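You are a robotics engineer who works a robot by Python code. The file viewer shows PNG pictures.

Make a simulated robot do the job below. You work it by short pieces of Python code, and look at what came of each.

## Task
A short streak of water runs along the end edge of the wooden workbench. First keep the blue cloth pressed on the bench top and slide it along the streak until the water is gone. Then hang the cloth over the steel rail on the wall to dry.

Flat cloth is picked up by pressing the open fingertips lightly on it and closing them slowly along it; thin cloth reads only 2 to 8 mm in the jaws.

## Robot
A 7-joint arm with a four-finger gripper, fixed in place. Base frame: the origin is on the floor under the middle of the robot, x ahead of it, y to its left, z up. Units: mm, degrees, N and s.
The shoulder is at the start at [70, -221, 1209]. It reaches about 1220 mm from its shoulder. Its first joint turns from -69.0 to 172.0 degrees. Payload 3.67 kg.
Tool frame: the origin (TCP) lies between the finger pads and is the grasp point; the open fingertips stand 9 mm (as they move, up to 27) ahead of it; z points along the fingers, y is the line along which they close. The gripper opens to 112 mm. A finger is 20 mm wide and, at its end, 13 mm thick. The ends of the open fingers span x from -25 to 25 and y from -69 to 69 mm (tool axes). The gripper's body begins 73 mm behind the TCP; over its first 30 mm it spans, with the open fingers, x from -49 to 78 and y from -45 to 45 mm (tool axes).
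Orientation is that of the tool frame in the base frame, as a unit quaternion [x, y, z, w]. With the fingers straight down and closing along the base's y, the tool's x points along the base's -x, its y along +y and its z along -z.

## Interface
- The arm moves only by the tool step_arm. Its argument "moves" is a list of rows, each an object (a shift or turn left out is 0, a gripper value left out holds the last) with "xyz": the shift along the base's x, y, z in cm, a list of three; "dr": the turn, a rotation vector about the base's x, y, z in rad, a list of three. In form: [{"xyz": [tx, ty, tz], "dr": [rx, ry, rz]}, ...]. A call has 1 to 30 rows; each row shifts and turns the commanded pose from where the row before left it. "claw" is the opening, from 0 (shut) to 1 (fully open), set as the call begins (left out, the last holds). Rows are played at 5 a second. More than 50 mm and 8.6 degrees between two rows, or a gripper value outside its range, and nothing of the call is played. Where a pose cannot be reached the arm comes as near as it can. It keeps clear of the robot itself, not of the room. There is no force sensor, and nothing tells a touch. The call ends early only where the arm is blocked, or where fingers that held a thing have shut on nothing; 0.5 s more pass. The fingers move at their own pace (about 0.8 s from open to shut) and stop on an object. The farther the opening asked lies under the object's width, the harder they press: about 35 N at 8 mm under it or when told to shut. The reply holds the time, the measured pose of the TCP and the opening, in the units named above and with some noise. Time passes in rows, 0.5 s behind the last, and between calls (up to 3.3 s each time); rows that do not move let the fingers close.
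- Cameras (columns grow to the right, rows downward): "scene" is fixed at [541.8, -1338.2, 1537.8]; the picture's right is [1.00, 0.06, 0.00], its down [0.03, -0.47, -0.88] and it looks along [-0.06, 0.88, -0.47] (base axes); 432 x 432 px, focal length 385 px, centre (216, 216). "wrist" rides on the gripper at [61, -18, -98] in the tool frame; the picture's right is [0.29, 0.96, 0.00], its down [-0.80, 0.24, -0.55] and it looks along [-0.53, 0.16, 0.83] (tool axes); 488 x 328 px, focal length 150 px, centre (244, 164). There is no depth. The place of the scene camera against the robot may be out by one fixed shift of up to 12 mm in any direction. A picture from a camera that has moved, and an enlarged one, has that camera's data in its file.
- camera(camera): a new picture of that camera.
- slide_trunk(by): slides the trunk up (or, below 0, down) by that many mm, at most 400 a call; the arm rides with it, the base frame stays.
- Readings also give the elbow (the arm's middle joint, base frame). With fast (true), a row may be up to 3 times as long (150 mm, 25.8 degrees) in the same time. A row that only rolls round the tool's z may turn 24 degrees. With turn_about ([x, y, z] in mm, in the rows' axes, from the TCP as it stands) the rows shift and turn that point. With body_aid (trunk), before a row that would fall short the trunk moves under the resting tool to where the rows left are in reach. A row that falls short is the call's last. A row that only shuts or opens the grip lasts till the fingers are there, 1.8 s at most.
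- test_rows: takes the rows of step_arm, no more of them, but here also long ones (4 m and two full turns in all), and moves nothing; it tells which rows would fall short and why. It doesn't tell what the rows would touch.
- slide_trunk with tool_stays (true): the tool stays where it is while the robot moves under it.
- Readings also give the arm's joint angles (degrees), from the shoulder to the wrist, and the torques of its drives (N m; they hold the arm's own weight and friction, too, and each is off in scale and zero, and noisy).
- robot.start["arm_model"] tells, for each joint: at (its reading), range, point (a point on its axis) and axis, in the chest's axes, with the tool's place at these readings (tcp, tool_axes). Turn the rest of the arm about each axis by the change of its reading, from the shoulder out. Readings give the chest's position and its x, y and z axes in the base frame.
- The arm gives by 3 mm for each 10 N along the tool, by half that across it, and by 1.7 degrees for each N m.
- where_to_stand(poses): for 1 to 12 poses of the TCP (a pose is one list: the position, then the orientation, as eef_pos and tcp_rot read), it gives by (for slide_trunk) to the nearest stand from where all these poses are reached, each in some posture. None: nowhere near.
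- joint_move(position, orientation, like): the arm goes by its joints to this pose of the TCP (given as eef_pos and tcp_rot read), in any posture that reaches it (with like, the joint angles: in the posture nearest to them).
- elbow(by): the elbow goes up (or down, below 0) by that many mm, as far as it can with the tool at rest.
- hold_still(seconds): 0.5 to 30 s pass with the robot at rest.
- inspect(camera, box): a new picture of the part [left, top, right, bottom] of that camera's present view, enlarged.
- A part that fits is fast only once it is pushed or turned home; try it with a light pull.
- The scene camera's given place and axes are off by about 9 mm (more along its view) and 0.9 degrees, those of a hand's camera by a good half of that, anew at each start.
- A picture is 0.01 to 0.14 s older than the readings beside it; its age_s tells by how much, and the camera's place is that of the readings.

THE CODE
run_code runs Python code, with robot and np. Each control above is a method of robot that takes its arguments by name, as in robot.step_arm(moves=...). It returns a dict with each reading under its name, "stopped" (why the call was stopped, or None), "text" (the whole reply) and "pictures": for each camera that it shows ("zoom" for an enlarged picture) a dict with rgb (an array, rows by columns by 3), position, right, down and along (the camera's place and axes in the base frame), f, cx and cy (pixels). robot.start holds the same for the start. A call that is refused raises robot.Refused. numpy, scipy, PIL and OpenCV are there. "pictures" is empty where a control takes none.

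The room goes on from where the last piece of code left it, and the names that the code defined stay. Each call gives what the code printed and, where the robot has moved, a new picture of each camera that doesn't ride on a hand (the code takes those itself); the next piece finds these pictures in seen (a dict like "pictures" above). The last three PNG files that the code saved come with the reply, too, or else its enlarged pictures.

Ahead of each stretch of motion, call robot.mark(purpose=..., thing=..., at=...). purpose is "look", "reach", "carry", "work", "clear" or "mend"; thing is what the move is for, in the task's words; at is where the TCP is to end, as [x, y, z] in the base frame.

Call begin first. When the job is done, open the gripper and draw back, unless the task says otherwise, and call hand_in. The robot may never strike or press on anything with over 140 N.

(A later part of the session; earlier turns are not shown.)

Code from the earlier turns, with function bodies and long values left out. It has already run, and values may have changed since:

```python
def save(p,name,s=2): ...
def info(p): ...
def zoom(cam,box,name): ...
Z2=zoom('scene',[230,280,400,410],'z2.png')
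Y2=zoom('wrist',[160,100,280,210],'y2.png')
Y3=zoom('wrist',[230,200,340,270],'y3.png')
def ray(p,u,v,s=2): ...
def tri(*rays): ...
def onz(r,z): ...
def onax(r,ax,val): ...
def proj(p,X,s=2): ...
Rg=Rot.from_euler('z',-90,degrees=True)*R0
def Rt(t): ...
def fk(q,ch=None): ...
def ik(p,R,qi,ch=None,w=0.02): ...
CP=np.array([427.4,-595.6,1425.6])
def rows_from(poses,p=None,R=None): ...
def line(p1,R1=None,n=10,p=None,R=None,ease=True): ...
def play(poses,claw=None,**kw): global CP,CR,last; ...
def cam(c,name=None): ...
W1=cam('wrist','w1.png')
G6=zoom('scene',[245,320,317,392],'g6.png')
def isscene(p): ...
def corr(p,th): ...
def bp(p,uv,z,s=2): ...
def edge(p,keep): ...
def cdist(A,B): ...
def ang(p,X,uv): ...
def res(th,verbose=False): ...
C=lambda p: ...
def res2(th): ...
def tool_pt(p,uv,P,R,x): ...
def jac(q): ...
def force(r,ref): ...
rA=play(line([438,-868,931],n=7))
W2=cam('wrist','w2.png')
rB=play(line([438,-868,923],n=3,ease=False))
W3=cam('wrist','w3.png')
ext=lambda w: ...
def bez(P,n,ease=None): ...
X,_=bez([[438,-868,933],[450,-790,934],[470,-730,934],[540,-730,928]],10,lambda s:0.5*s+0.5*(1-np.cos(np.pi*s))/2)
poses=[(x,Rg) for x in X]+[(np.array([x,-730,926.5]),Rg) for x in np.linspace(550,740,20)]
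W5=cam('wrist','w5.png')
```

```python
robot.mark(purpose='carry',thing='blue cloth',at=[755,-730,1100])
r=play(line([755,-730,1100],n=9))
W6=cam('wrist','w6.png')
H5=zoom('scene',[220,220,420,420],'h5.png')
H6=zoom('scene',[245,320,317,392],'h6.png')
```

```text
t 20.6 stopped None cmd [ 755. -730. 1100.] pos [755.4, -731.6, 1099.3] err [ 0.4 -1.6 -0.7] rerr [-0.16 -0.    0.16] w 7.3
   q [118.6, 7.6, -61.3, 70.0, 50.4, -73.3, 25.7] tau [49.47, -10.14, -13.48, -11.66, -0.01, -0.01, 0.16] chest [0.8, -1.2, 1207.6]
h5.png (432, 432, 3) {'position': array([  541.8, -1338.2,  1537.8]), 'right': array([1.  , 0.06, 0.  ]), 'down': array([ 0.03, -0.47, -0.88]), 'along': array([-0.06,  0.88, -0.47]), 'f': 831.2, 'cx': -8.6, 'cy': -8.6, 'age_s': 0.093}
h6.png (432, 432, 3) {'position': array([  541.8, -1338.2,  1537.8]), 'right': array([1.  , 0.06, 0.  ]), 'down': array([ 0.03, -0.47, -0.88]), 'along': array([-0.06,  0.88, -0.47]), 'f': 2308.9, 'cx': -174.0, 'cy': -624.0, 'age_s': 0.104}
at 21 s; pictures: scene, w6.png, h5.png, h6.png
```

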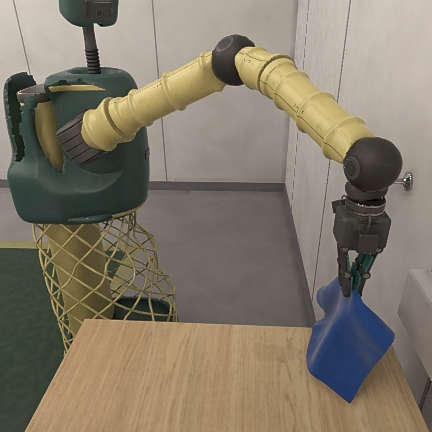

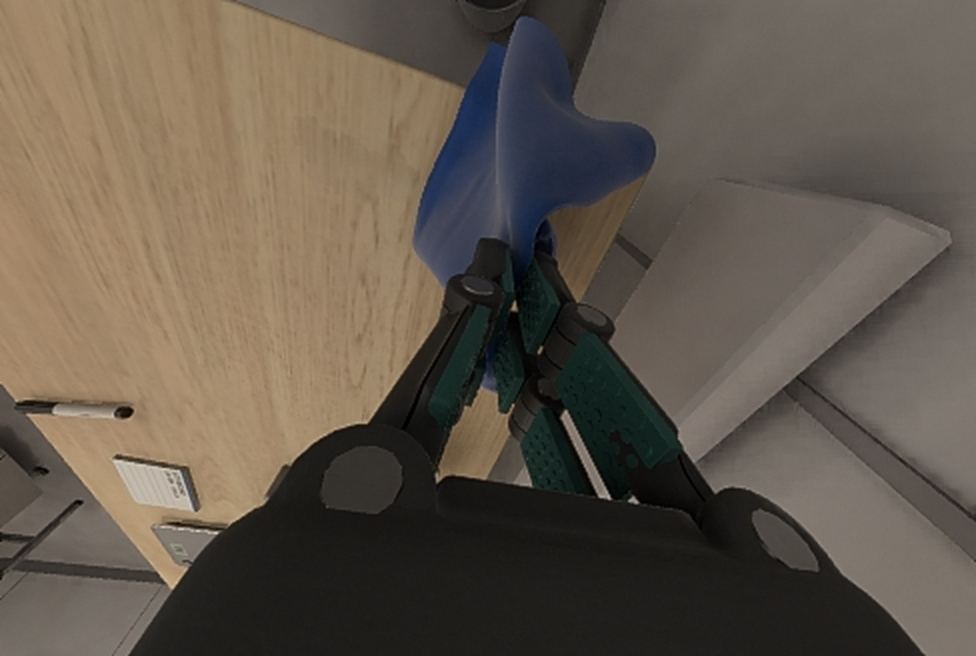

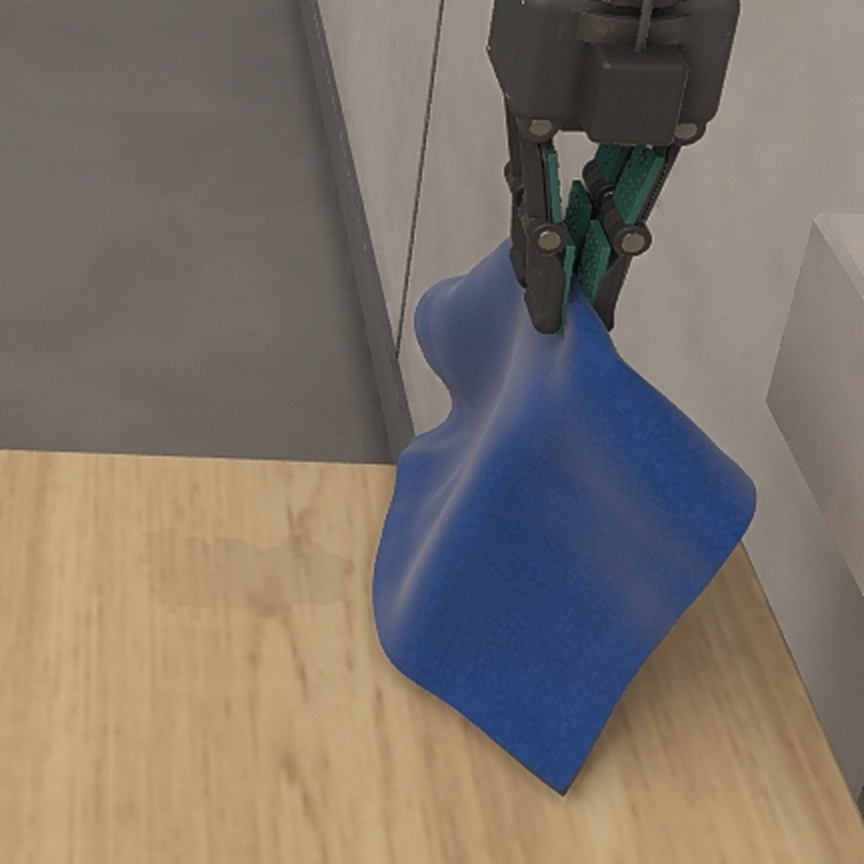

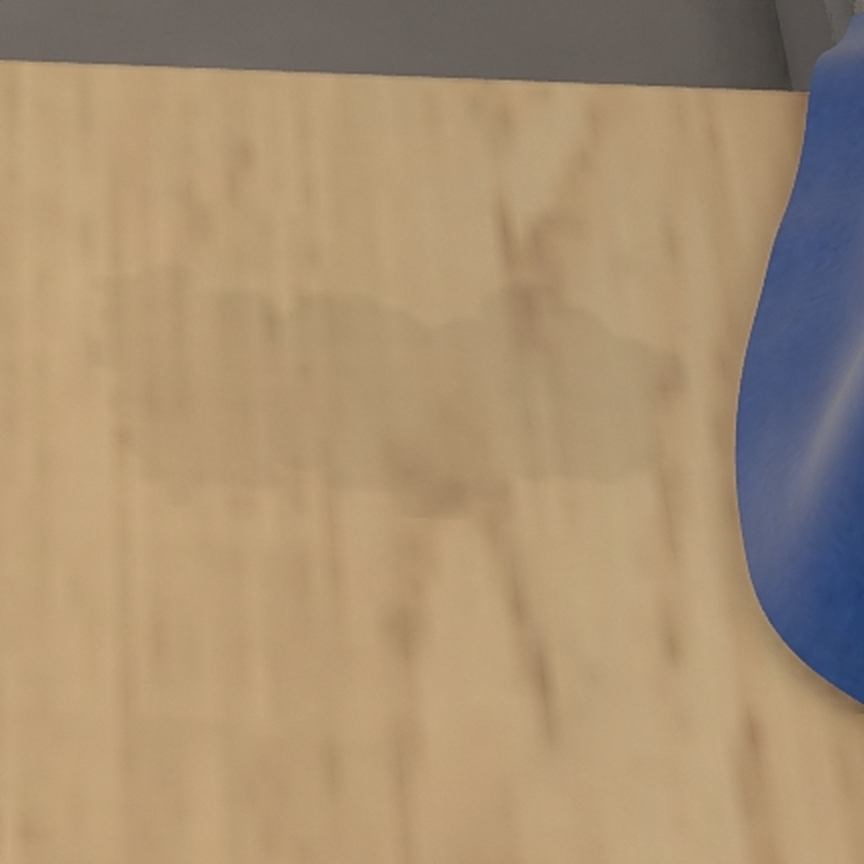

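```python
H7=zoom('wrist',[120,40,230,115],'h7.png')
r=robot.hold_still(seconds=4); print(r['t'],r['gripper_width'])
H8=zoom('scene',[245,320,317,392],'h8.png')
H9=zoom('wrist',[120,40,230,115],'h9.png')
for p in [G6,H6,H8]:
    a=np.asarray(p['rgb']).astype(float)[...,0]
    print([round(a[175:220,u:u+30].mean()/np.r_[a[100:130,u:u+30],a[270:300,u:u+30]].mean(),3) for u in range(20,360,30)])
```

```text
h7.png (328, 488, 3) {'position': array([ 737.9, -671.2, 1199.4]), 'right': array([ 0.96,  0.29, -0.  ]), 'down': array([ 0.24, -0.8 ,  0.55]), 'along': array([ 0.16, -0.53, -0.83]), 'f': 654.0, 'cx': 545.8, 'cy': 542.3, 'age_s': 0.095}
28.1 7.3
h8.png (432, 432, 3) {'position': array([  541.8, -1338.2,  1537.8]), 'right': array([1.  , 0.06, 0.  ]), 'down': array([ 0.03, -0.47, -0.88]), 'along': array([-0.06,  0.88, -0.47]), 'f': 2308.9, 'cx': -174.0, 'cy': -624.0, 'age_s': 0.082}
h9.png (328, 488, 3) {'position': array([ 737.9, -671.2, 1199.4]), 'right': array([ 0.96,  0.29, -0.  ]), 'down': array([ 0.24, -0.8 ,  0.55]), 'along': array([ 0.16, -0.53, -0.83]), 'f': 654.0, 'cx': 545.8, 'cy': 542.3, 'age_s': 0.08}
[np.float64(0.997), np.float64(0.923), np.float64(0.844), np.float64(0.844), np.float64(0.844), np.float64(0.828), np.float64(0.838), np.float64(0.849), np.float64(0.841), np.float64(0.827), np.float64(0.948), np.float64(0.991)]
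[np.float64(1.008), np.float64(0.969), np.float64(0.966), np.float64(0.964), np.float64(0.963), np.float64(0.947), np.float64(0.951), np.float64(0.968), np.float64(0.96), np.float64(0.947), np.float64(0.958), np.float64(0.815)]
[np.float64(1.009), np.float64(0.983), np.float64(0.985), np.float64(0.982), np.float64(0.981), np.float64(0.965), np.float64(0.97), np.float64(0.987), np.float64(0.978), np.float64(0.966), np.float64(0.968), np.float64(0.815)]
at 28 s; pictures: scene, h7.png, h8.png, h9.png
```

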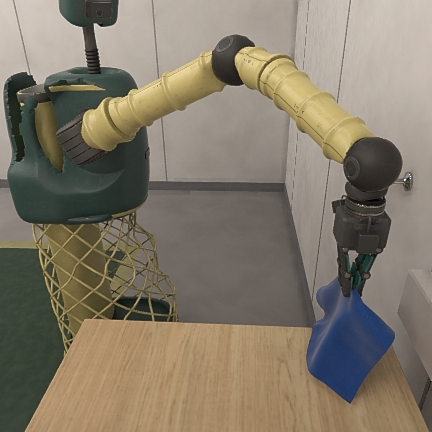

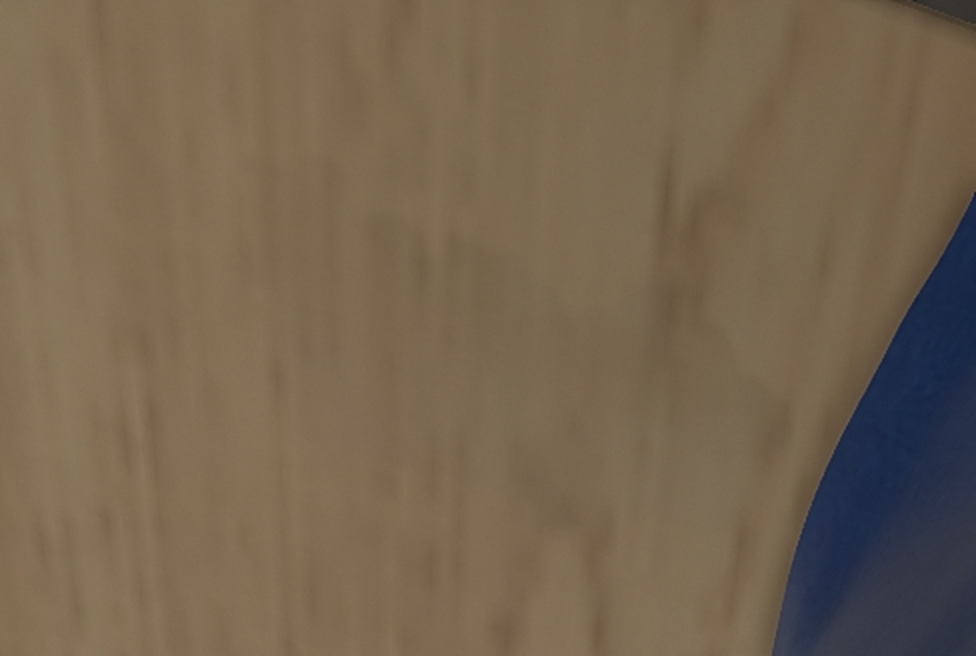

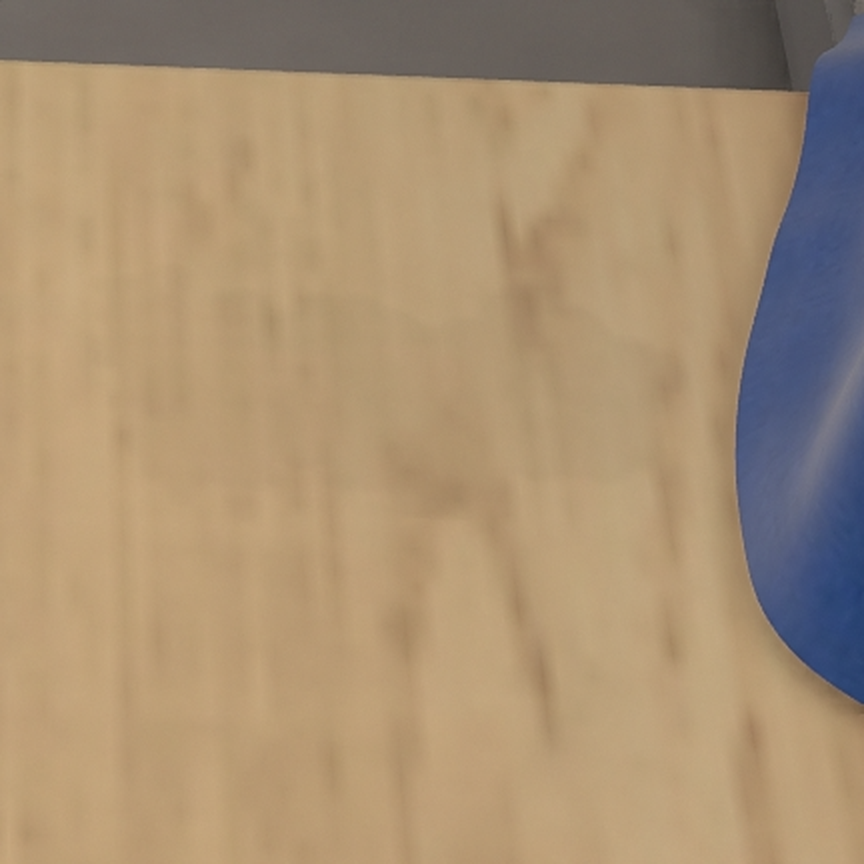

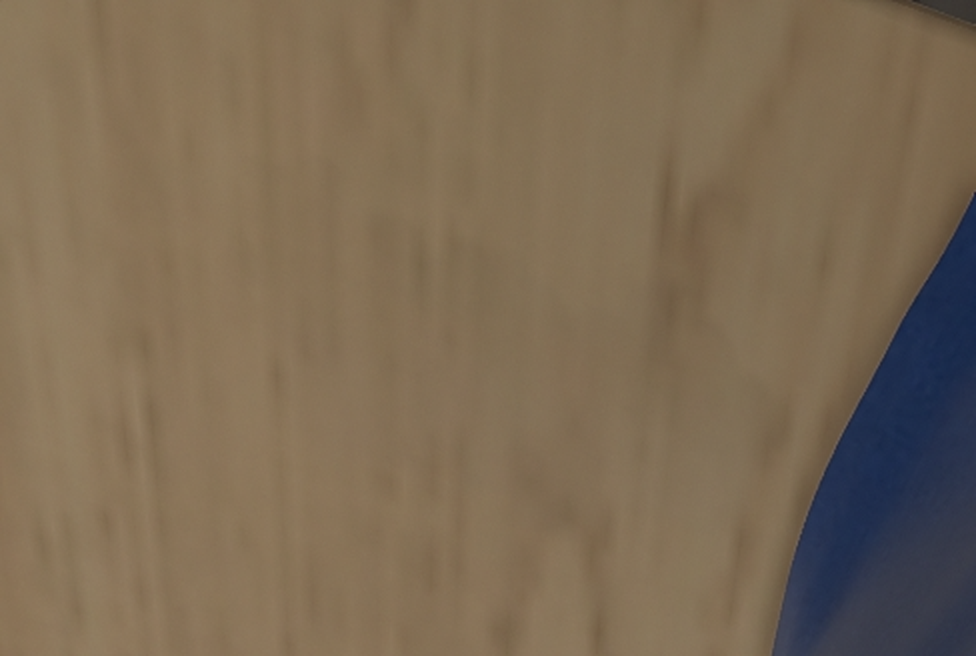

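```python
qn=np.array(last['joint angles'])
for tgt,t in [([790,-200,1440],45),([790,-260,1440],45),([790,-260,1440],30),([790,-260,1440],60)]:
    print(tgt,t,robot.test_rows(moves=rows_from(line(tgt,Rt(t),n=20,ease=False)))['text'])
tgt=np.array([770,-200,1440.])
for qi in [[157,0,0,90,0,-35,90],[155,14,20,90,-42,-36,120],[148,28,40,90,-65,-50,130]]:
    q,e=ik(tgt,Rt(45),np.array(qi,float)); print('q',q,e,'elbow',fk(q)[2][3])
    for s_ in np.linspace(0,1,9):
        p,R,pts=fk(qn+(q-qn)*s_); print('   ',p.round(),R.as_matrix()[:,2],R.as_matrix()[:,0],pts[3].round())
```

```text
[790, -200, 1440] 45 every row is in reach
[790, -260, 1440] 45 every row is in reach
[790, -260, 1440] 30 every row is in reach
[790, -260, 1440] 60 every row is in reach
q [170.    22.25  23.17 104.76 -56.65 -38.65 135.89] 0.027866083789103314 elbow [ 186.44 -405.15 1682.25]
    [ 755. -730. 1102.] [-0. -0. -1.] [-0.  1. -0.] [ 526. -322. 1438.]
    [ 735. -700. 1087.] [-0.06  0.03 -1.  ] [0.13 0.99 0.03] [ 498. -335. 1482.]
    [ 730. -655. 1083.] [-0.1   0.04 -0.99] [0.21 0.98 0.02] [ 466. -346. 1522.]
    [ 738. -601. 1094.] [-0.1   0.02 -0.99] [ 0.24  0.97 -0.  ] [ 429. -357. 1560.]
    [ 755. -538. 1123.] [-0.04 -0.02 -1.  ] [ 0.23  0.97 -0.03] [ 388. -367. 1594.]
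    [ 776. -468. 1172.] [ 0.08 -0.07 -0.99] [ 0.2   0.98 -0.06] [ 343. -377. 1624.]
    [ 793. -388. 1243.] [ 0.27 -0.1  -0.96] [ 0.15  0.99 -0.06] [ 294. -386. 1649.]
    [ 795. -298. 1334.] [ 0.49 -0.08 -0.87] [ 0.1   0.99 -0.04] [ 242. -396. 1669.]
    [ 770. -200. 1440.] [ 0.71  0.   -0.71] [-0.  1.  0.] [ 186. -405. 1682.]
q [170.    22.25  23.17 104.76 -56.66 -38.65 135.9 ] 0.008814067904487268 elbow [ 186.43 -405.19 1682.24]
    [ 755. -730. 1102.] [-0. -0. -1.] [-0.  1. -0.] [ 526. -322. 1438.]
    [ 735. -700. 1087.] [-0.06  0.03 -1.  ] [0.13 0.99 0.03] [ 498. -335. 1482.]
    [ 730. -655. 1083.] [-0.1   0.04 -0.99] [0.21 0.98 0.02] [ 466. -346. 1522.]
    [ 738. -601. 1094.] [-0.1   0.02 -0.99] [ 0.24  0.97 -0.  ] [ 429. -357. 1560.]
    [ 755. -538. 1123.] [-0.04 -0.02 -1.  ] [ 0.23  0.97 -0.03] [ 388. -367. 1594.]
    [ 776. -468. 1172.] [ 0.08 -0.07 -0.99] [ 0.2   0.98 -0.06] [ 343. -377. 1624.]
    [ 793. -388. 1243.] [ 0.27 -0.1  -0.96] [ 0.15  0.99 -0.06] [ 294. -386. 1649.]
    [ 795. -298. 1334.] [ 0.49 -0.08 -0.87] [ 0.1   0.99 -0.04] [ 242. -396. 1669.]
    [ 770. -200. 1440.] [ 0.71  0.   -0.71] [-0.  1.  0.] [ 186. -405. 1682.]
q [163.63  32.27  35.92 104.77 -70.98 -49.78 143.73] 0.003814347931278596 elbow [ 224.38 -481.15 1633.26]
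    [ 755. -730. 1102.] [-0. -0. -1.] [-0.  1. -0.] [ 526. -322. 1438.]
    [ 724. -696. 1065.] [-0.11  0.07 -0.99] [0.14 0.99 0.06] [ 501. -345. 1474.]
    [ 712. -644. 1045.] [-0.19  0.11 -0.98] [0.21 0.97 0.07] [ 471. -367. 1507.]
    [ 717. -584. 1046.] [-0.23  0.09 -0.97] [0.22 0.97 0.04] [ 438. -387. 1537.]
    [ 735. -517. 1070.] [-0.19  0.04 -0.98] [0.19 0.98 0.  ] [ 402. -406. 1565.]
    [ 760. -446. 1120.] [-0.06 -0.03 -1.  ] [ 0.14  0.99 -0.04] [ 362. -425. 1589.]
    [ 784. -369. 1198.] [ 0.15 -0.08 -0.98] [ 0.1   0.99 -0.07] [ 319. -444. 1609.]
    [ 793. -286. 1306.] [ 0.43 -0.08 -0.9 ] [ 0.06  1.   -0.06] [ 273. -462. 1624.]
    [ 770. -200. 1440.] [ 0.71  0.   -0.71] [-0.  1. -0.] [ 224. -481. 1633.]
at 28 s; pictures: scene
```

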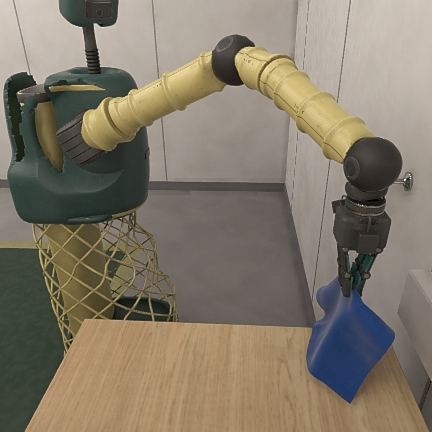

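```python
es=lambda s:0.25*s+0.75*(1-np.cos(np.pi*s))/2
def carry(tgt,t,n=24):
    X,s_=bez([CP,[755,-725,1330],[770,-450,1455],tgt],n,es)
    return [(x,Rt(t*np.clip((k-0.1)/0.9,0,1))) for x,k in zip(X,s_)]
for y in [-160,-220]:
  for t in [35,50]:
    poses=carry([860,y,1450],t)+[(np.array([915,y,1450.]),Rt(t)),(np.array([915,y,1290.]),Rt(t)),(np.array([840,y,1215.]),Rt(10)),(np.array([740,y,1330.]),Rt(10))]
    print(y,t,robot.test_rows(moves=rows_from(poses))['text'])
```

```text
-160 35 every row is in reach
-160 50 every row is in reach
-220 35 every row is in reach
-220 50 every row is in reach
at 28 s; pictures: scene
```

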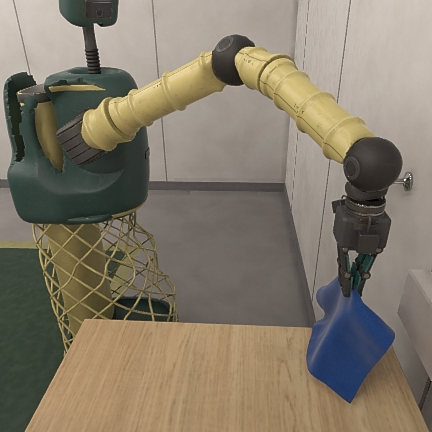

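```python
robot.mark(purpose='carry',thing='blue cloth',at=[840,-200,1445])
poses=carry([840,-200,1445],35,n=26)
print(max(np.linalg.norm(r_['xyz']) for r_ in rows_from(poses)))
r=play(poses+[poses[-1]]*2)
print(r['elbow'])
W7=cam('wrist','w7.png')
K1=zoom('scene',[270,10,432,200],'k1.png')
K2=zoom('scene',[220,280,432,432],'k2.png')
```

```text
3.878292129820565
t 37.8 stopped None cmd [ 840. -200. 1445.] pos [840.2, -200.0, 1446.0] err [0.2 0.  1. ] rerr [-0.13 -0.15  0.13] w 6.9
   q [150.7, 31.4, 46.4, 88.6, -64.9, -63.3, 132.4] tau [37.88, -9.13, 13.59, -14.69, -0.67, 0.98, 0.15] chest [0.9, -0.7, 1207.1]
[315.5, -467.4, 1596.9]
k1.png (432, 432, 3) {'position': array([  541.8, -1338.2,  1537.8]), 'right': array([1.  , 0.06, 0.  ]), 'down': array([ 0.03, -0.47, -0.88]), 'along': array([-0.06,  0.88, -0.47]), 'f': 875.0, 'cx': -59.1, 'cy': 468.4, 'age_s': 0.103}
k2.png (432, 432, 3) {'position': array([  541.8, -1338.2,  1537.8]), 'right': array([1.  , 0.06, 0.  ]), 'down': array([ 0.03, -0.47, -0.88]), 'along': array([-0.06,  0.88, -0.47]), 'f': 784.2, 'cx': -8.2, 'cy': -8.2, 'age_s': 0.112}
at 39 s; pictures: scene, w7.png, k1.png, k2.png
```

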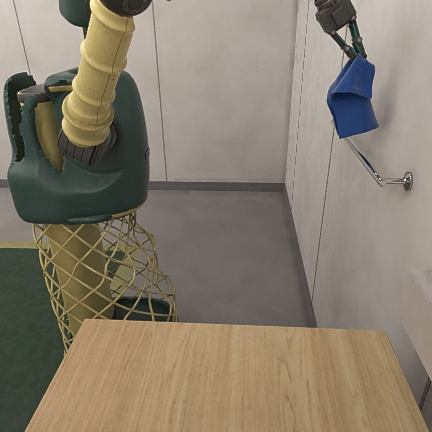

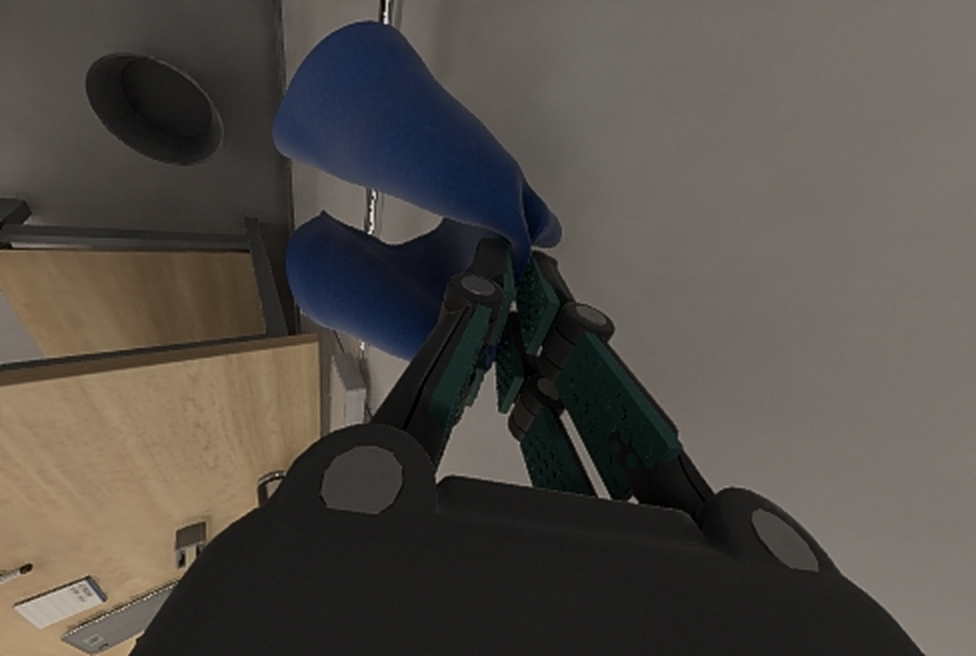

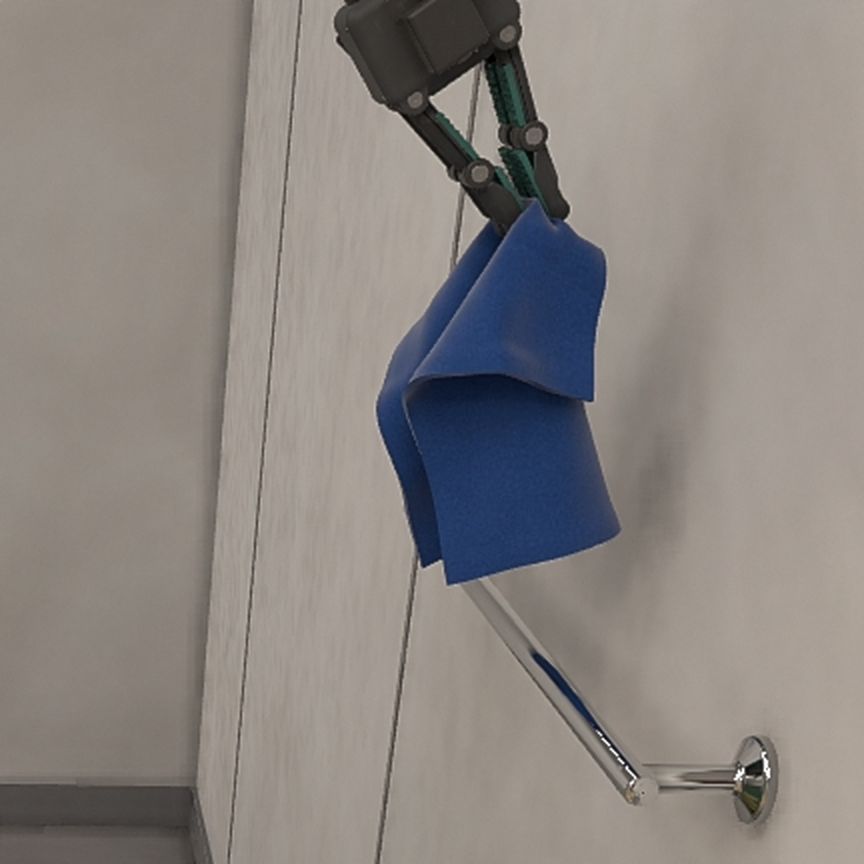

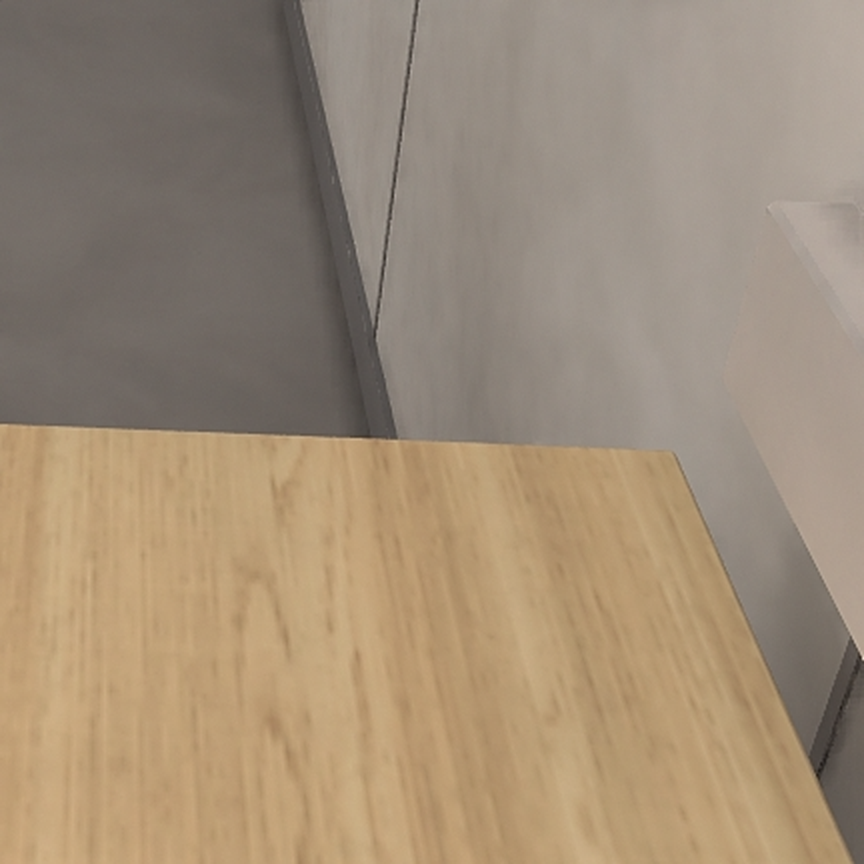

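```python
K3=zoom('wrist',[110,0,330,190],'k3.png')
print('near corner',tri(ray(C(K1),447,584),ray(C(W7),324,211)))
for n,uv,y in [('bulge',(620,530),-200),('far corner',(423,568),-160),('far lobe',(377,410),-120),('near lobe',(405,395),-270),('near upper corner',(593,401),-260),('upper bulge',(606,260),-230),('tip up',(566,212),-225),('tip low',(500,232),-225)]: print(n,onax(ray(C(K1),*uv),1,y))
print('rail in wrist',bp(C(W7),[(386,5),(375,195),(372,232)],1173))
```

```text
k3.png (328, 488, 3) {'position': array([ 768.5, -138. , 1514.5]), 'right': array([0.78, 0.29, 0.55]), 'down': array([-0.12, -0.8 ,  0.59]), 'along': array([ 0.61, -0.53, -0.59]), 'f': 258.2, 'cx': 285.4, 'cy': 283.1, 'age_s': 0.104}
near corner (array([ 823.8, -236.1, 1221.7]), [2.0, 2.0])
bulge [ 932.7 -200.  1246.1]
far corner [ 823.6 -160.  1210. ]
far lobe [ 790.  -120.  1304.5]
near lobe [ 775.2 -270.  1341.7]
near upper corner [ 884.1 -260.  1336.2]
upper bulge [ 887.5 -230.  1409.1]
tip up [ 862.5 -225.  1434.3]
tip low [ 827.2 -225.  1424. ]
rail in wrist [[ 880.4   -84.27 1173.  ]
 [ 884.71 -230.6  1173.  ]
 [ 884.96 -271.48 1173.  ]]
at 41 s; pictures: k3.png
```

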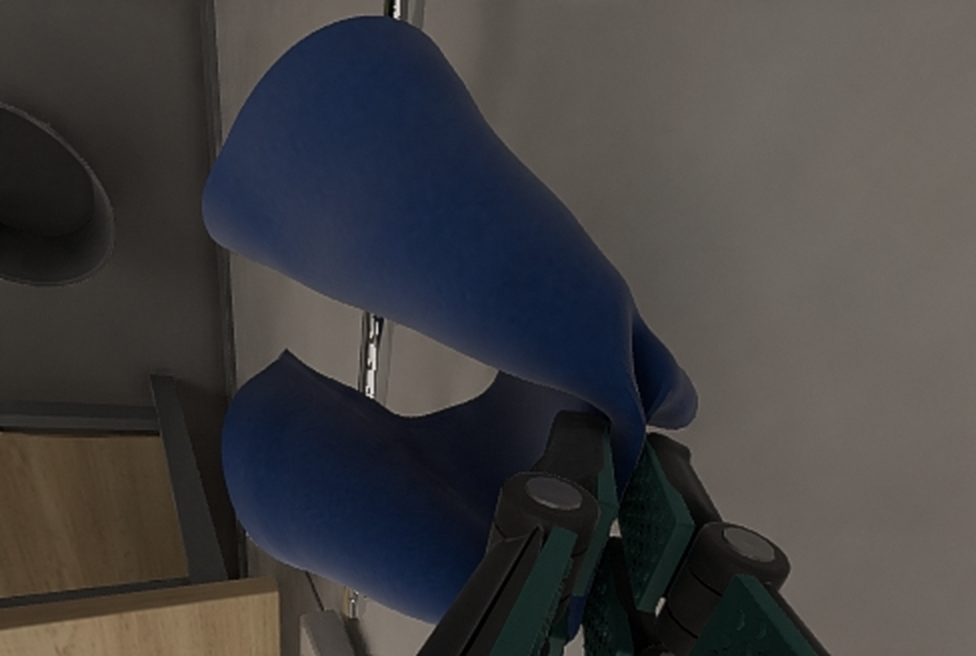

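```python
def tri2(rs):
    A=np.zeros((2,2));b=np.zeros(2)
    for o,d in rs:
        d=d[:2]/np.linalg.norm(d[:2]);M=np.eye(2)-np.outer(d,d);A+=M;b+=M@o[:2]
    return np.linalg.solve(A,b)
rs=[ray(C(W5),762,350),ray(C(W5),868,438),ray(C(W6),797,390),ray(C(W6),970,524),ray(C(Y2),338,430),ray(C(Y2),250,630)]
for o,d in rs: print(o,onax((o,d),0,954))
print(tri2(rs))
# skirting top / floor line
print('scene skirting floor line',bp(C(Z2),[(345,5),(413,342)],0))
for h in [70,80,100]: print(h,bp(C(Z2),[(370,5),(445,344)],h)[:,0],bp(C(Y2),[(500,178),(970,305)],h)[:,0])
K4=zoom('scene',[360,145,432,217],'k4.png')
K5=zoom('wrist',[150,150,230,215],'k5.png')
```

```text
[ 716.63 -670.14 1026.52] [ 954.  -742.3  848.7]
[ 716.63 -670.14 1026.52] [ 954.  -743.1  924.9]
[ 732.83 -671.33 1197.31] [ 954.  -744.1 1065.9]
[ 732.83 -671.33 1197.31] [ 954.  -740.6 1142.3]
[ 366.61 -621.26 1521.4 ] [ 954.  -744.   817.5]
[ 366.61 -621.26 1521.4 ] [ 954.  -742.7 1067.1]
[ 960.24 -744.55]
scene skirting floor line [[941.03 954.61   0.  ]
 [939.42 307.49   0.  ]]
70 [955.98 954.25] [960.13 952.19]
80 [953.22 951.51] [956.04 948.15]
100 [947.71 946.02] [947.86 940.08]
k4.png (432, 432, 3) {'position': array([  541.8, -1338.2,  1537.8]), 'right': array([1.  , 0.06, 0.  ]), 'down': array([ 0.03, -0.47, -0.88]), 'along': array([-0.06,  0.88, -0.47]), 'f': 2308.9, 'cx': -864.0, 'cy': 426.0, 'age_s': 0.106}
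k5.png (328, 488, 3) {'position': array([ 768.5, -138. , 1514.5]), 'right': array([0.78, 0.29, 0.55]), 'down': array([-0.12, -0.8 ,  0.59]), 'along': array([ 0.61, -0.53, -0.59]), 'f': 754.6, 'cx': 516.5, 'cy': 70.6, 'age_s': 0.104}
at 41 s; pictures: k4.png, k5.png
```

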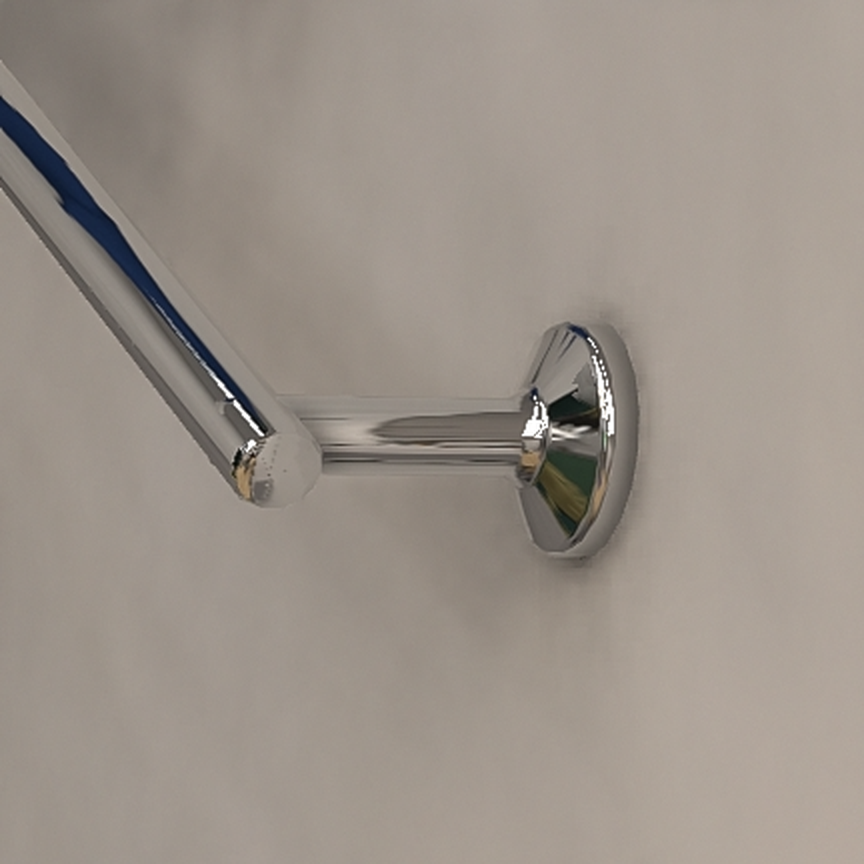

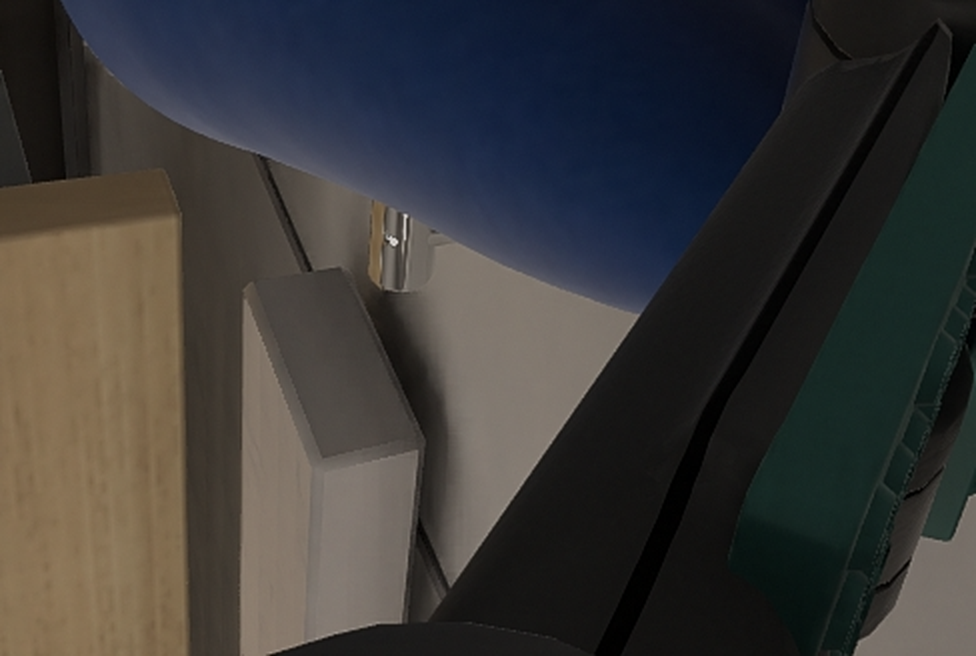

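```python
print(tri(ray(C(K4),283,466),ray(C(Y3),156,281),ray(C(K5),402,280)), onax(ray(C(K4),590,440),1,-432))
robot.mark(purpose='carry',thing='blue cloth',at=[916,-200,1440])
r=play(line([916,-200,1440],n=7))
W8=cam('wrist','w8.png')
L1=zoom('scene',[270,10,432,200],'l1.png')
L2=zoom('wrist',[90,0,330,200],'l2.png')
```

```text
(array([ 883.4, -453.1, 1176.4]), [1.7, 2.8, 3.5]) [ 949.9 -432.  1172.4]
t 43.2 stopped None cmd [ 916. -200. 1440.] pos [917.0, -201.7, 1438.9] err [ 1.  -1.7 -1.1] rerr [-0.13 -0.15  0.13] w 6.9
   q [143.7, 27.3, 47.5, 76.9, -63.6, -63.0, 126.8] tau [43.37, -7.94, 12.5, -14.36, -0.67, 0.94, 0.15] chest [0.8, -0.7, 1207.3]
l1.png (432, 432, 3) {'position': array([  541.8, -1338.2,  1537.8]), 'right': array([1.  , 0.06, 0.  ]), 'down': array([ 0.03, -0.47, -0.88]), 'along': array([-0.06,  0.88, -0.47]), 'f': 875.0, 'cx': -59.1, 'cy': 468.4, 'age_s': 0.09}
l2.png (328, 488, 3) {'position': array([ 845.2, -139.9, 1508.7]), 'right': array([0.78, 0.29, 0.55]), 'down': array([-0.12, -0.8 ,  0.59]), 'along': array([ 0.61, -0.53, -0.59]), 'f': 245.3, 'cx': 299.8, 'cy': 269.0, 'age_s': 0.08}
at 44 s; pictures: scene, w8.png, l1.png, l2.png
```

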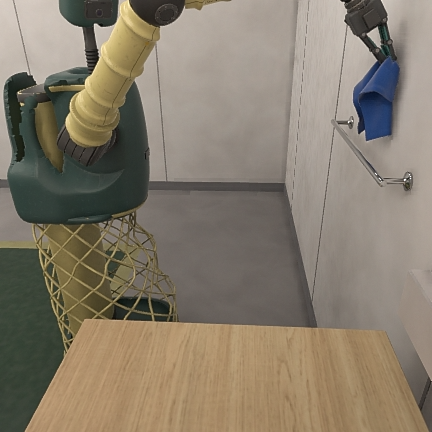

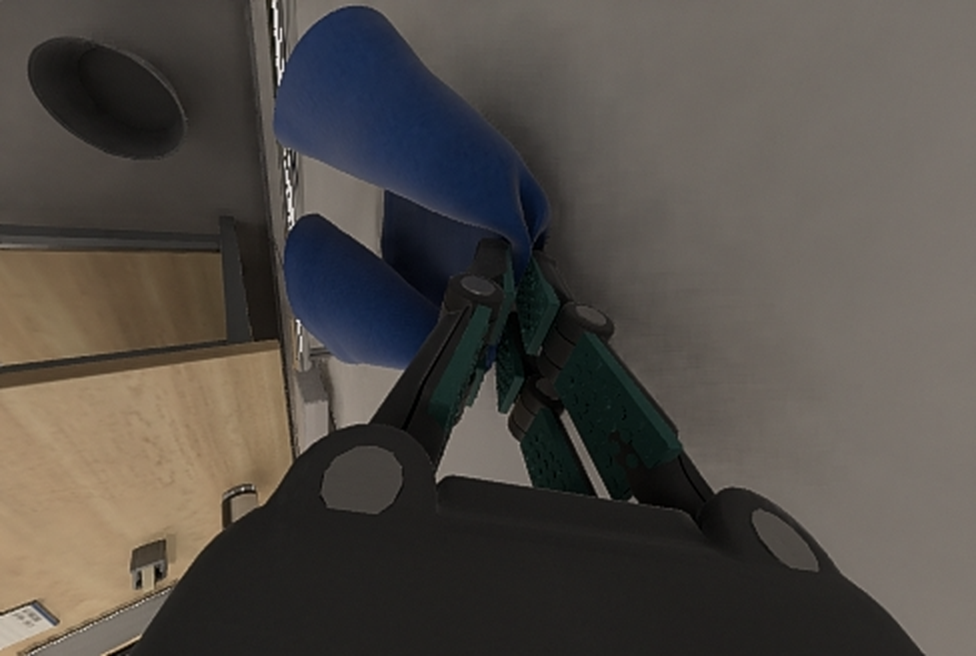

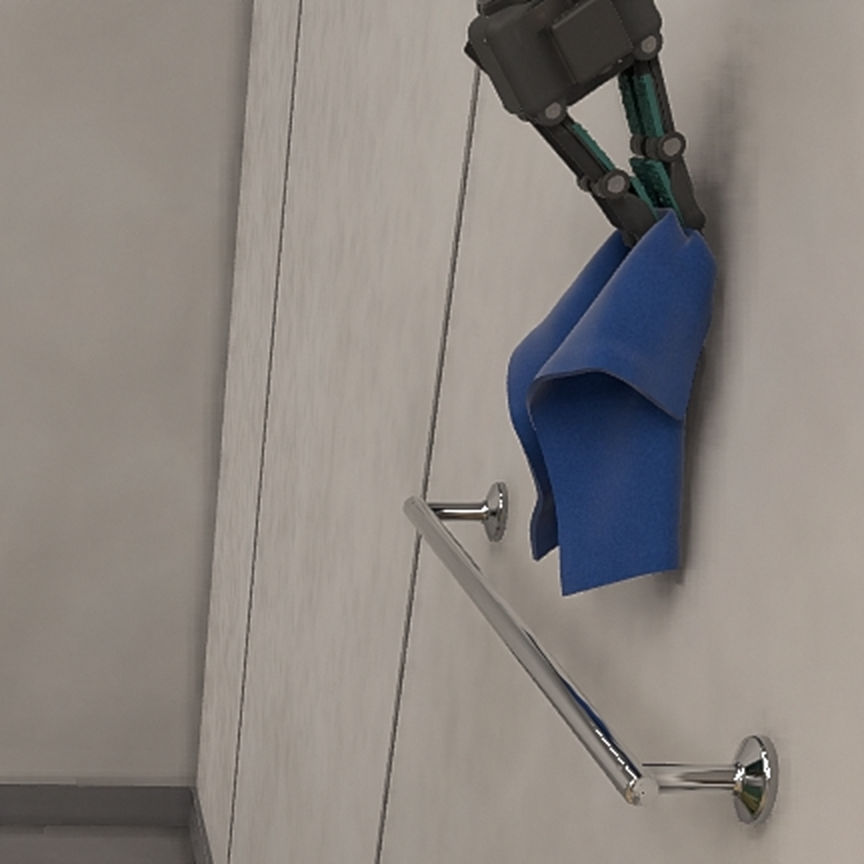

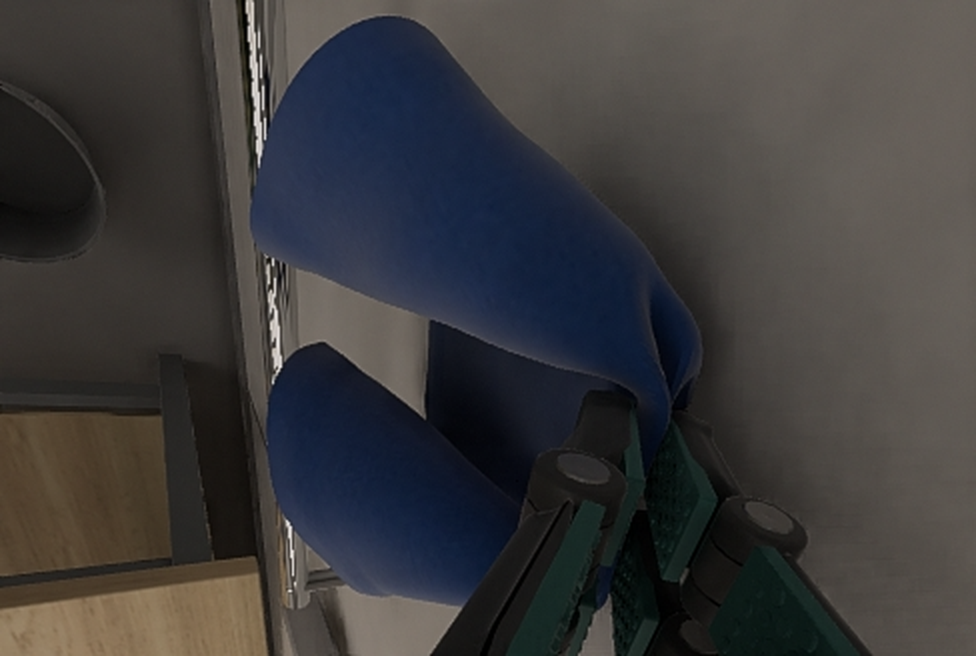

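```python
tip=np.array([916+14-6,-200,1439-20-4.])
tip0=np.array([840+14-6,-200,1445-20-4.]); print('len before',np.linalg.norm(np.array([823.8,-236.1,1221.7])-tip0-[0,-25,0]))
for uv,ys,sy in [((563,596),[-240,-255,-270,-285,-300],-25),((535,561),[-160,-140,-120,-100],25)]:
    for y in ys:
        X=onax(ray(C(L1),*uv),1,y); print(X,'len',np.linalg.norm(X-tip-[0,sy,0]).round(),proj(C(L2),X))
print(onax(ray(C(L1),680,570),0,950), onax(ray(C(L2),428,325),0,950),onax(ray(C(L2),427,415),0,950))
L3=zoom('scene',[335,85,407,157],'l3.png')
L4=zoom('wrist',[125,90,225,190],'l4.png')
```

```text
len before 201.0704851538385
[ 892.  -240.  1215.2] len 203.0 [307.06 347.54]
[ 887.3 -255.  1219.7] len 201.0 [299.24 378.6 ]
[ 882.6 -270.  1224.1] len 200.0 [291.54 408.98]
[ 877.9 -285.  1228.5] len 201.0 [283.99 438.77]
[ 873.2 -300.  1233. ] len 203.0 [276.61 468.08]
[ 895.4 -160.  1215.1] len 202.0 [311.16 163.02]
[ 901.3 -140.  1209.6] len 210.0 [323.24 109.31]
[ 907.2 -120.  1204.1] len 219.0 [335.78  53.59]
[ 913.1 -100.  1198.6] len 229.0 [348.78  -4.23]
[ 950.  -264.3 1238.7] [ 950.  -218.5 1221.9] [ 950.  -266.3 1234.5]
l3.png (432, 432, 3) {'position': array([  541.8, -1338.2,  1537.8]), 'right': array([1.  , 0.06, 0.  ]), 'down': array([ 0.03, -0.47, -0.88]), 'along': array([-0.06,  0.88, -0.47]), 'f': 2308.9, 'cx': -714.0, 'cy': 786.0, 'age_s': 0.08}
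l4.png (328, 488, 3) {'position': array([ 845.3, -139.9, 1508.7]), 'right': array([0.78, 0.29, 0.55]), 'down': array([-0.12, -0.8 ,  0.59]), 'along': array([ 0.61, -0.53, -0.59]), 'f': 490.5, 'cx': 470.3, 'cy': 242.7, 'age_s': 0.113}
at 45 s; pictures: l3.png, l4.png
```

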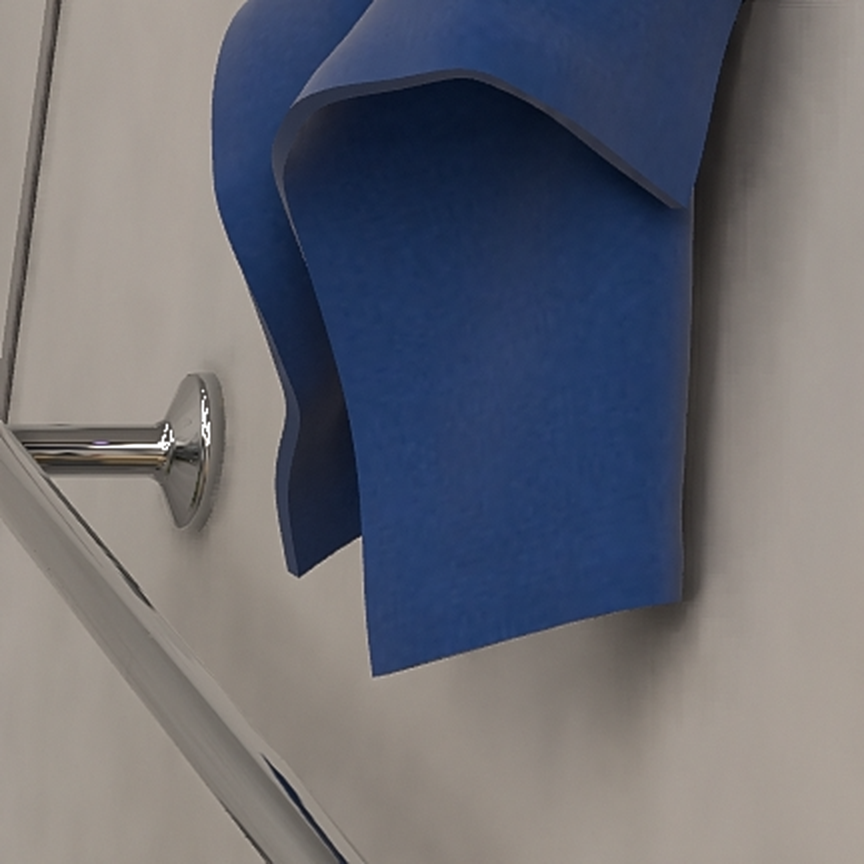

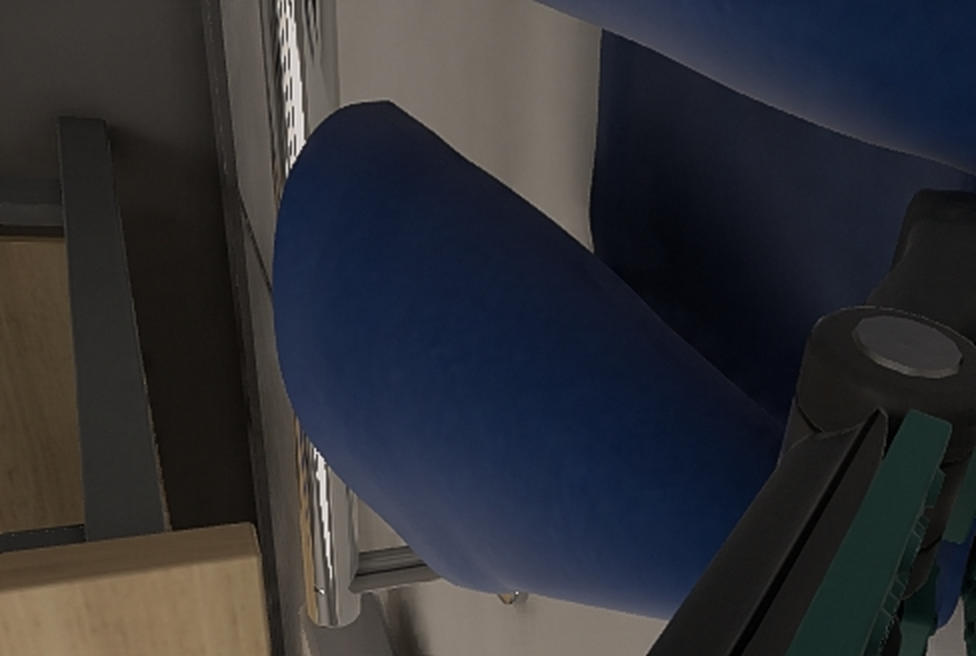

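```python
robot.mark(purpose='carry',thing='blue cloth',at=[918,-200,1365])
r=play(line([918,-200,1365],n=9))
W9=cam('wrist','w9.png')
M1=zoom('scene',[310,60,432,200],'m1.png')
M2=zoom('wrist',[60,0,330,200],'m2.png')
```

```text
t 47.1 stopped None cmd [ 918. -200. 1365.] pos [918.3, -200.5, 1365.2] err [ 0.3 -0.5  0.2] rerr [-0.13  0.1  -0.13] w 6.9
   q [142.4, 28.3, 44.2, 83.2, -66.7, -56.8, 131.4] tau [44.66, -8.73, 13.3, -14.33, -0.65, 0.87, 0.17] chest [1.5, -0.1, 1207.9]
m1.png (432, 432, 3) {'position': array([  541.8, -1338.2,  1537.8]), 'right': array([1.  , 0.06, 0.  ]), 'down': array([ 0.03, -0.47, -0.88]), 'along': array([-0.06,  0.88, -0.47]), 'f': 1187.5, 'cx': -234.5, 'cy': 481.4, 'age_s': 0.081}
m2.png (328, 488, 3) {'position': array([ 846.8, -138.8, 1435.2]), 'right': array([0.78, 0.29, 0.55]), 'down': array([-0.12, -0.8 ,  0.59]), 'along': array([ 0.61, -0.53, -0.59]), 'f': 245.3, 'cx': 324.4, 'cy': 269.0, 'age_s': 0.08}
at 47 s; pictures: scene, w9.png, m1.png, m2.png
```

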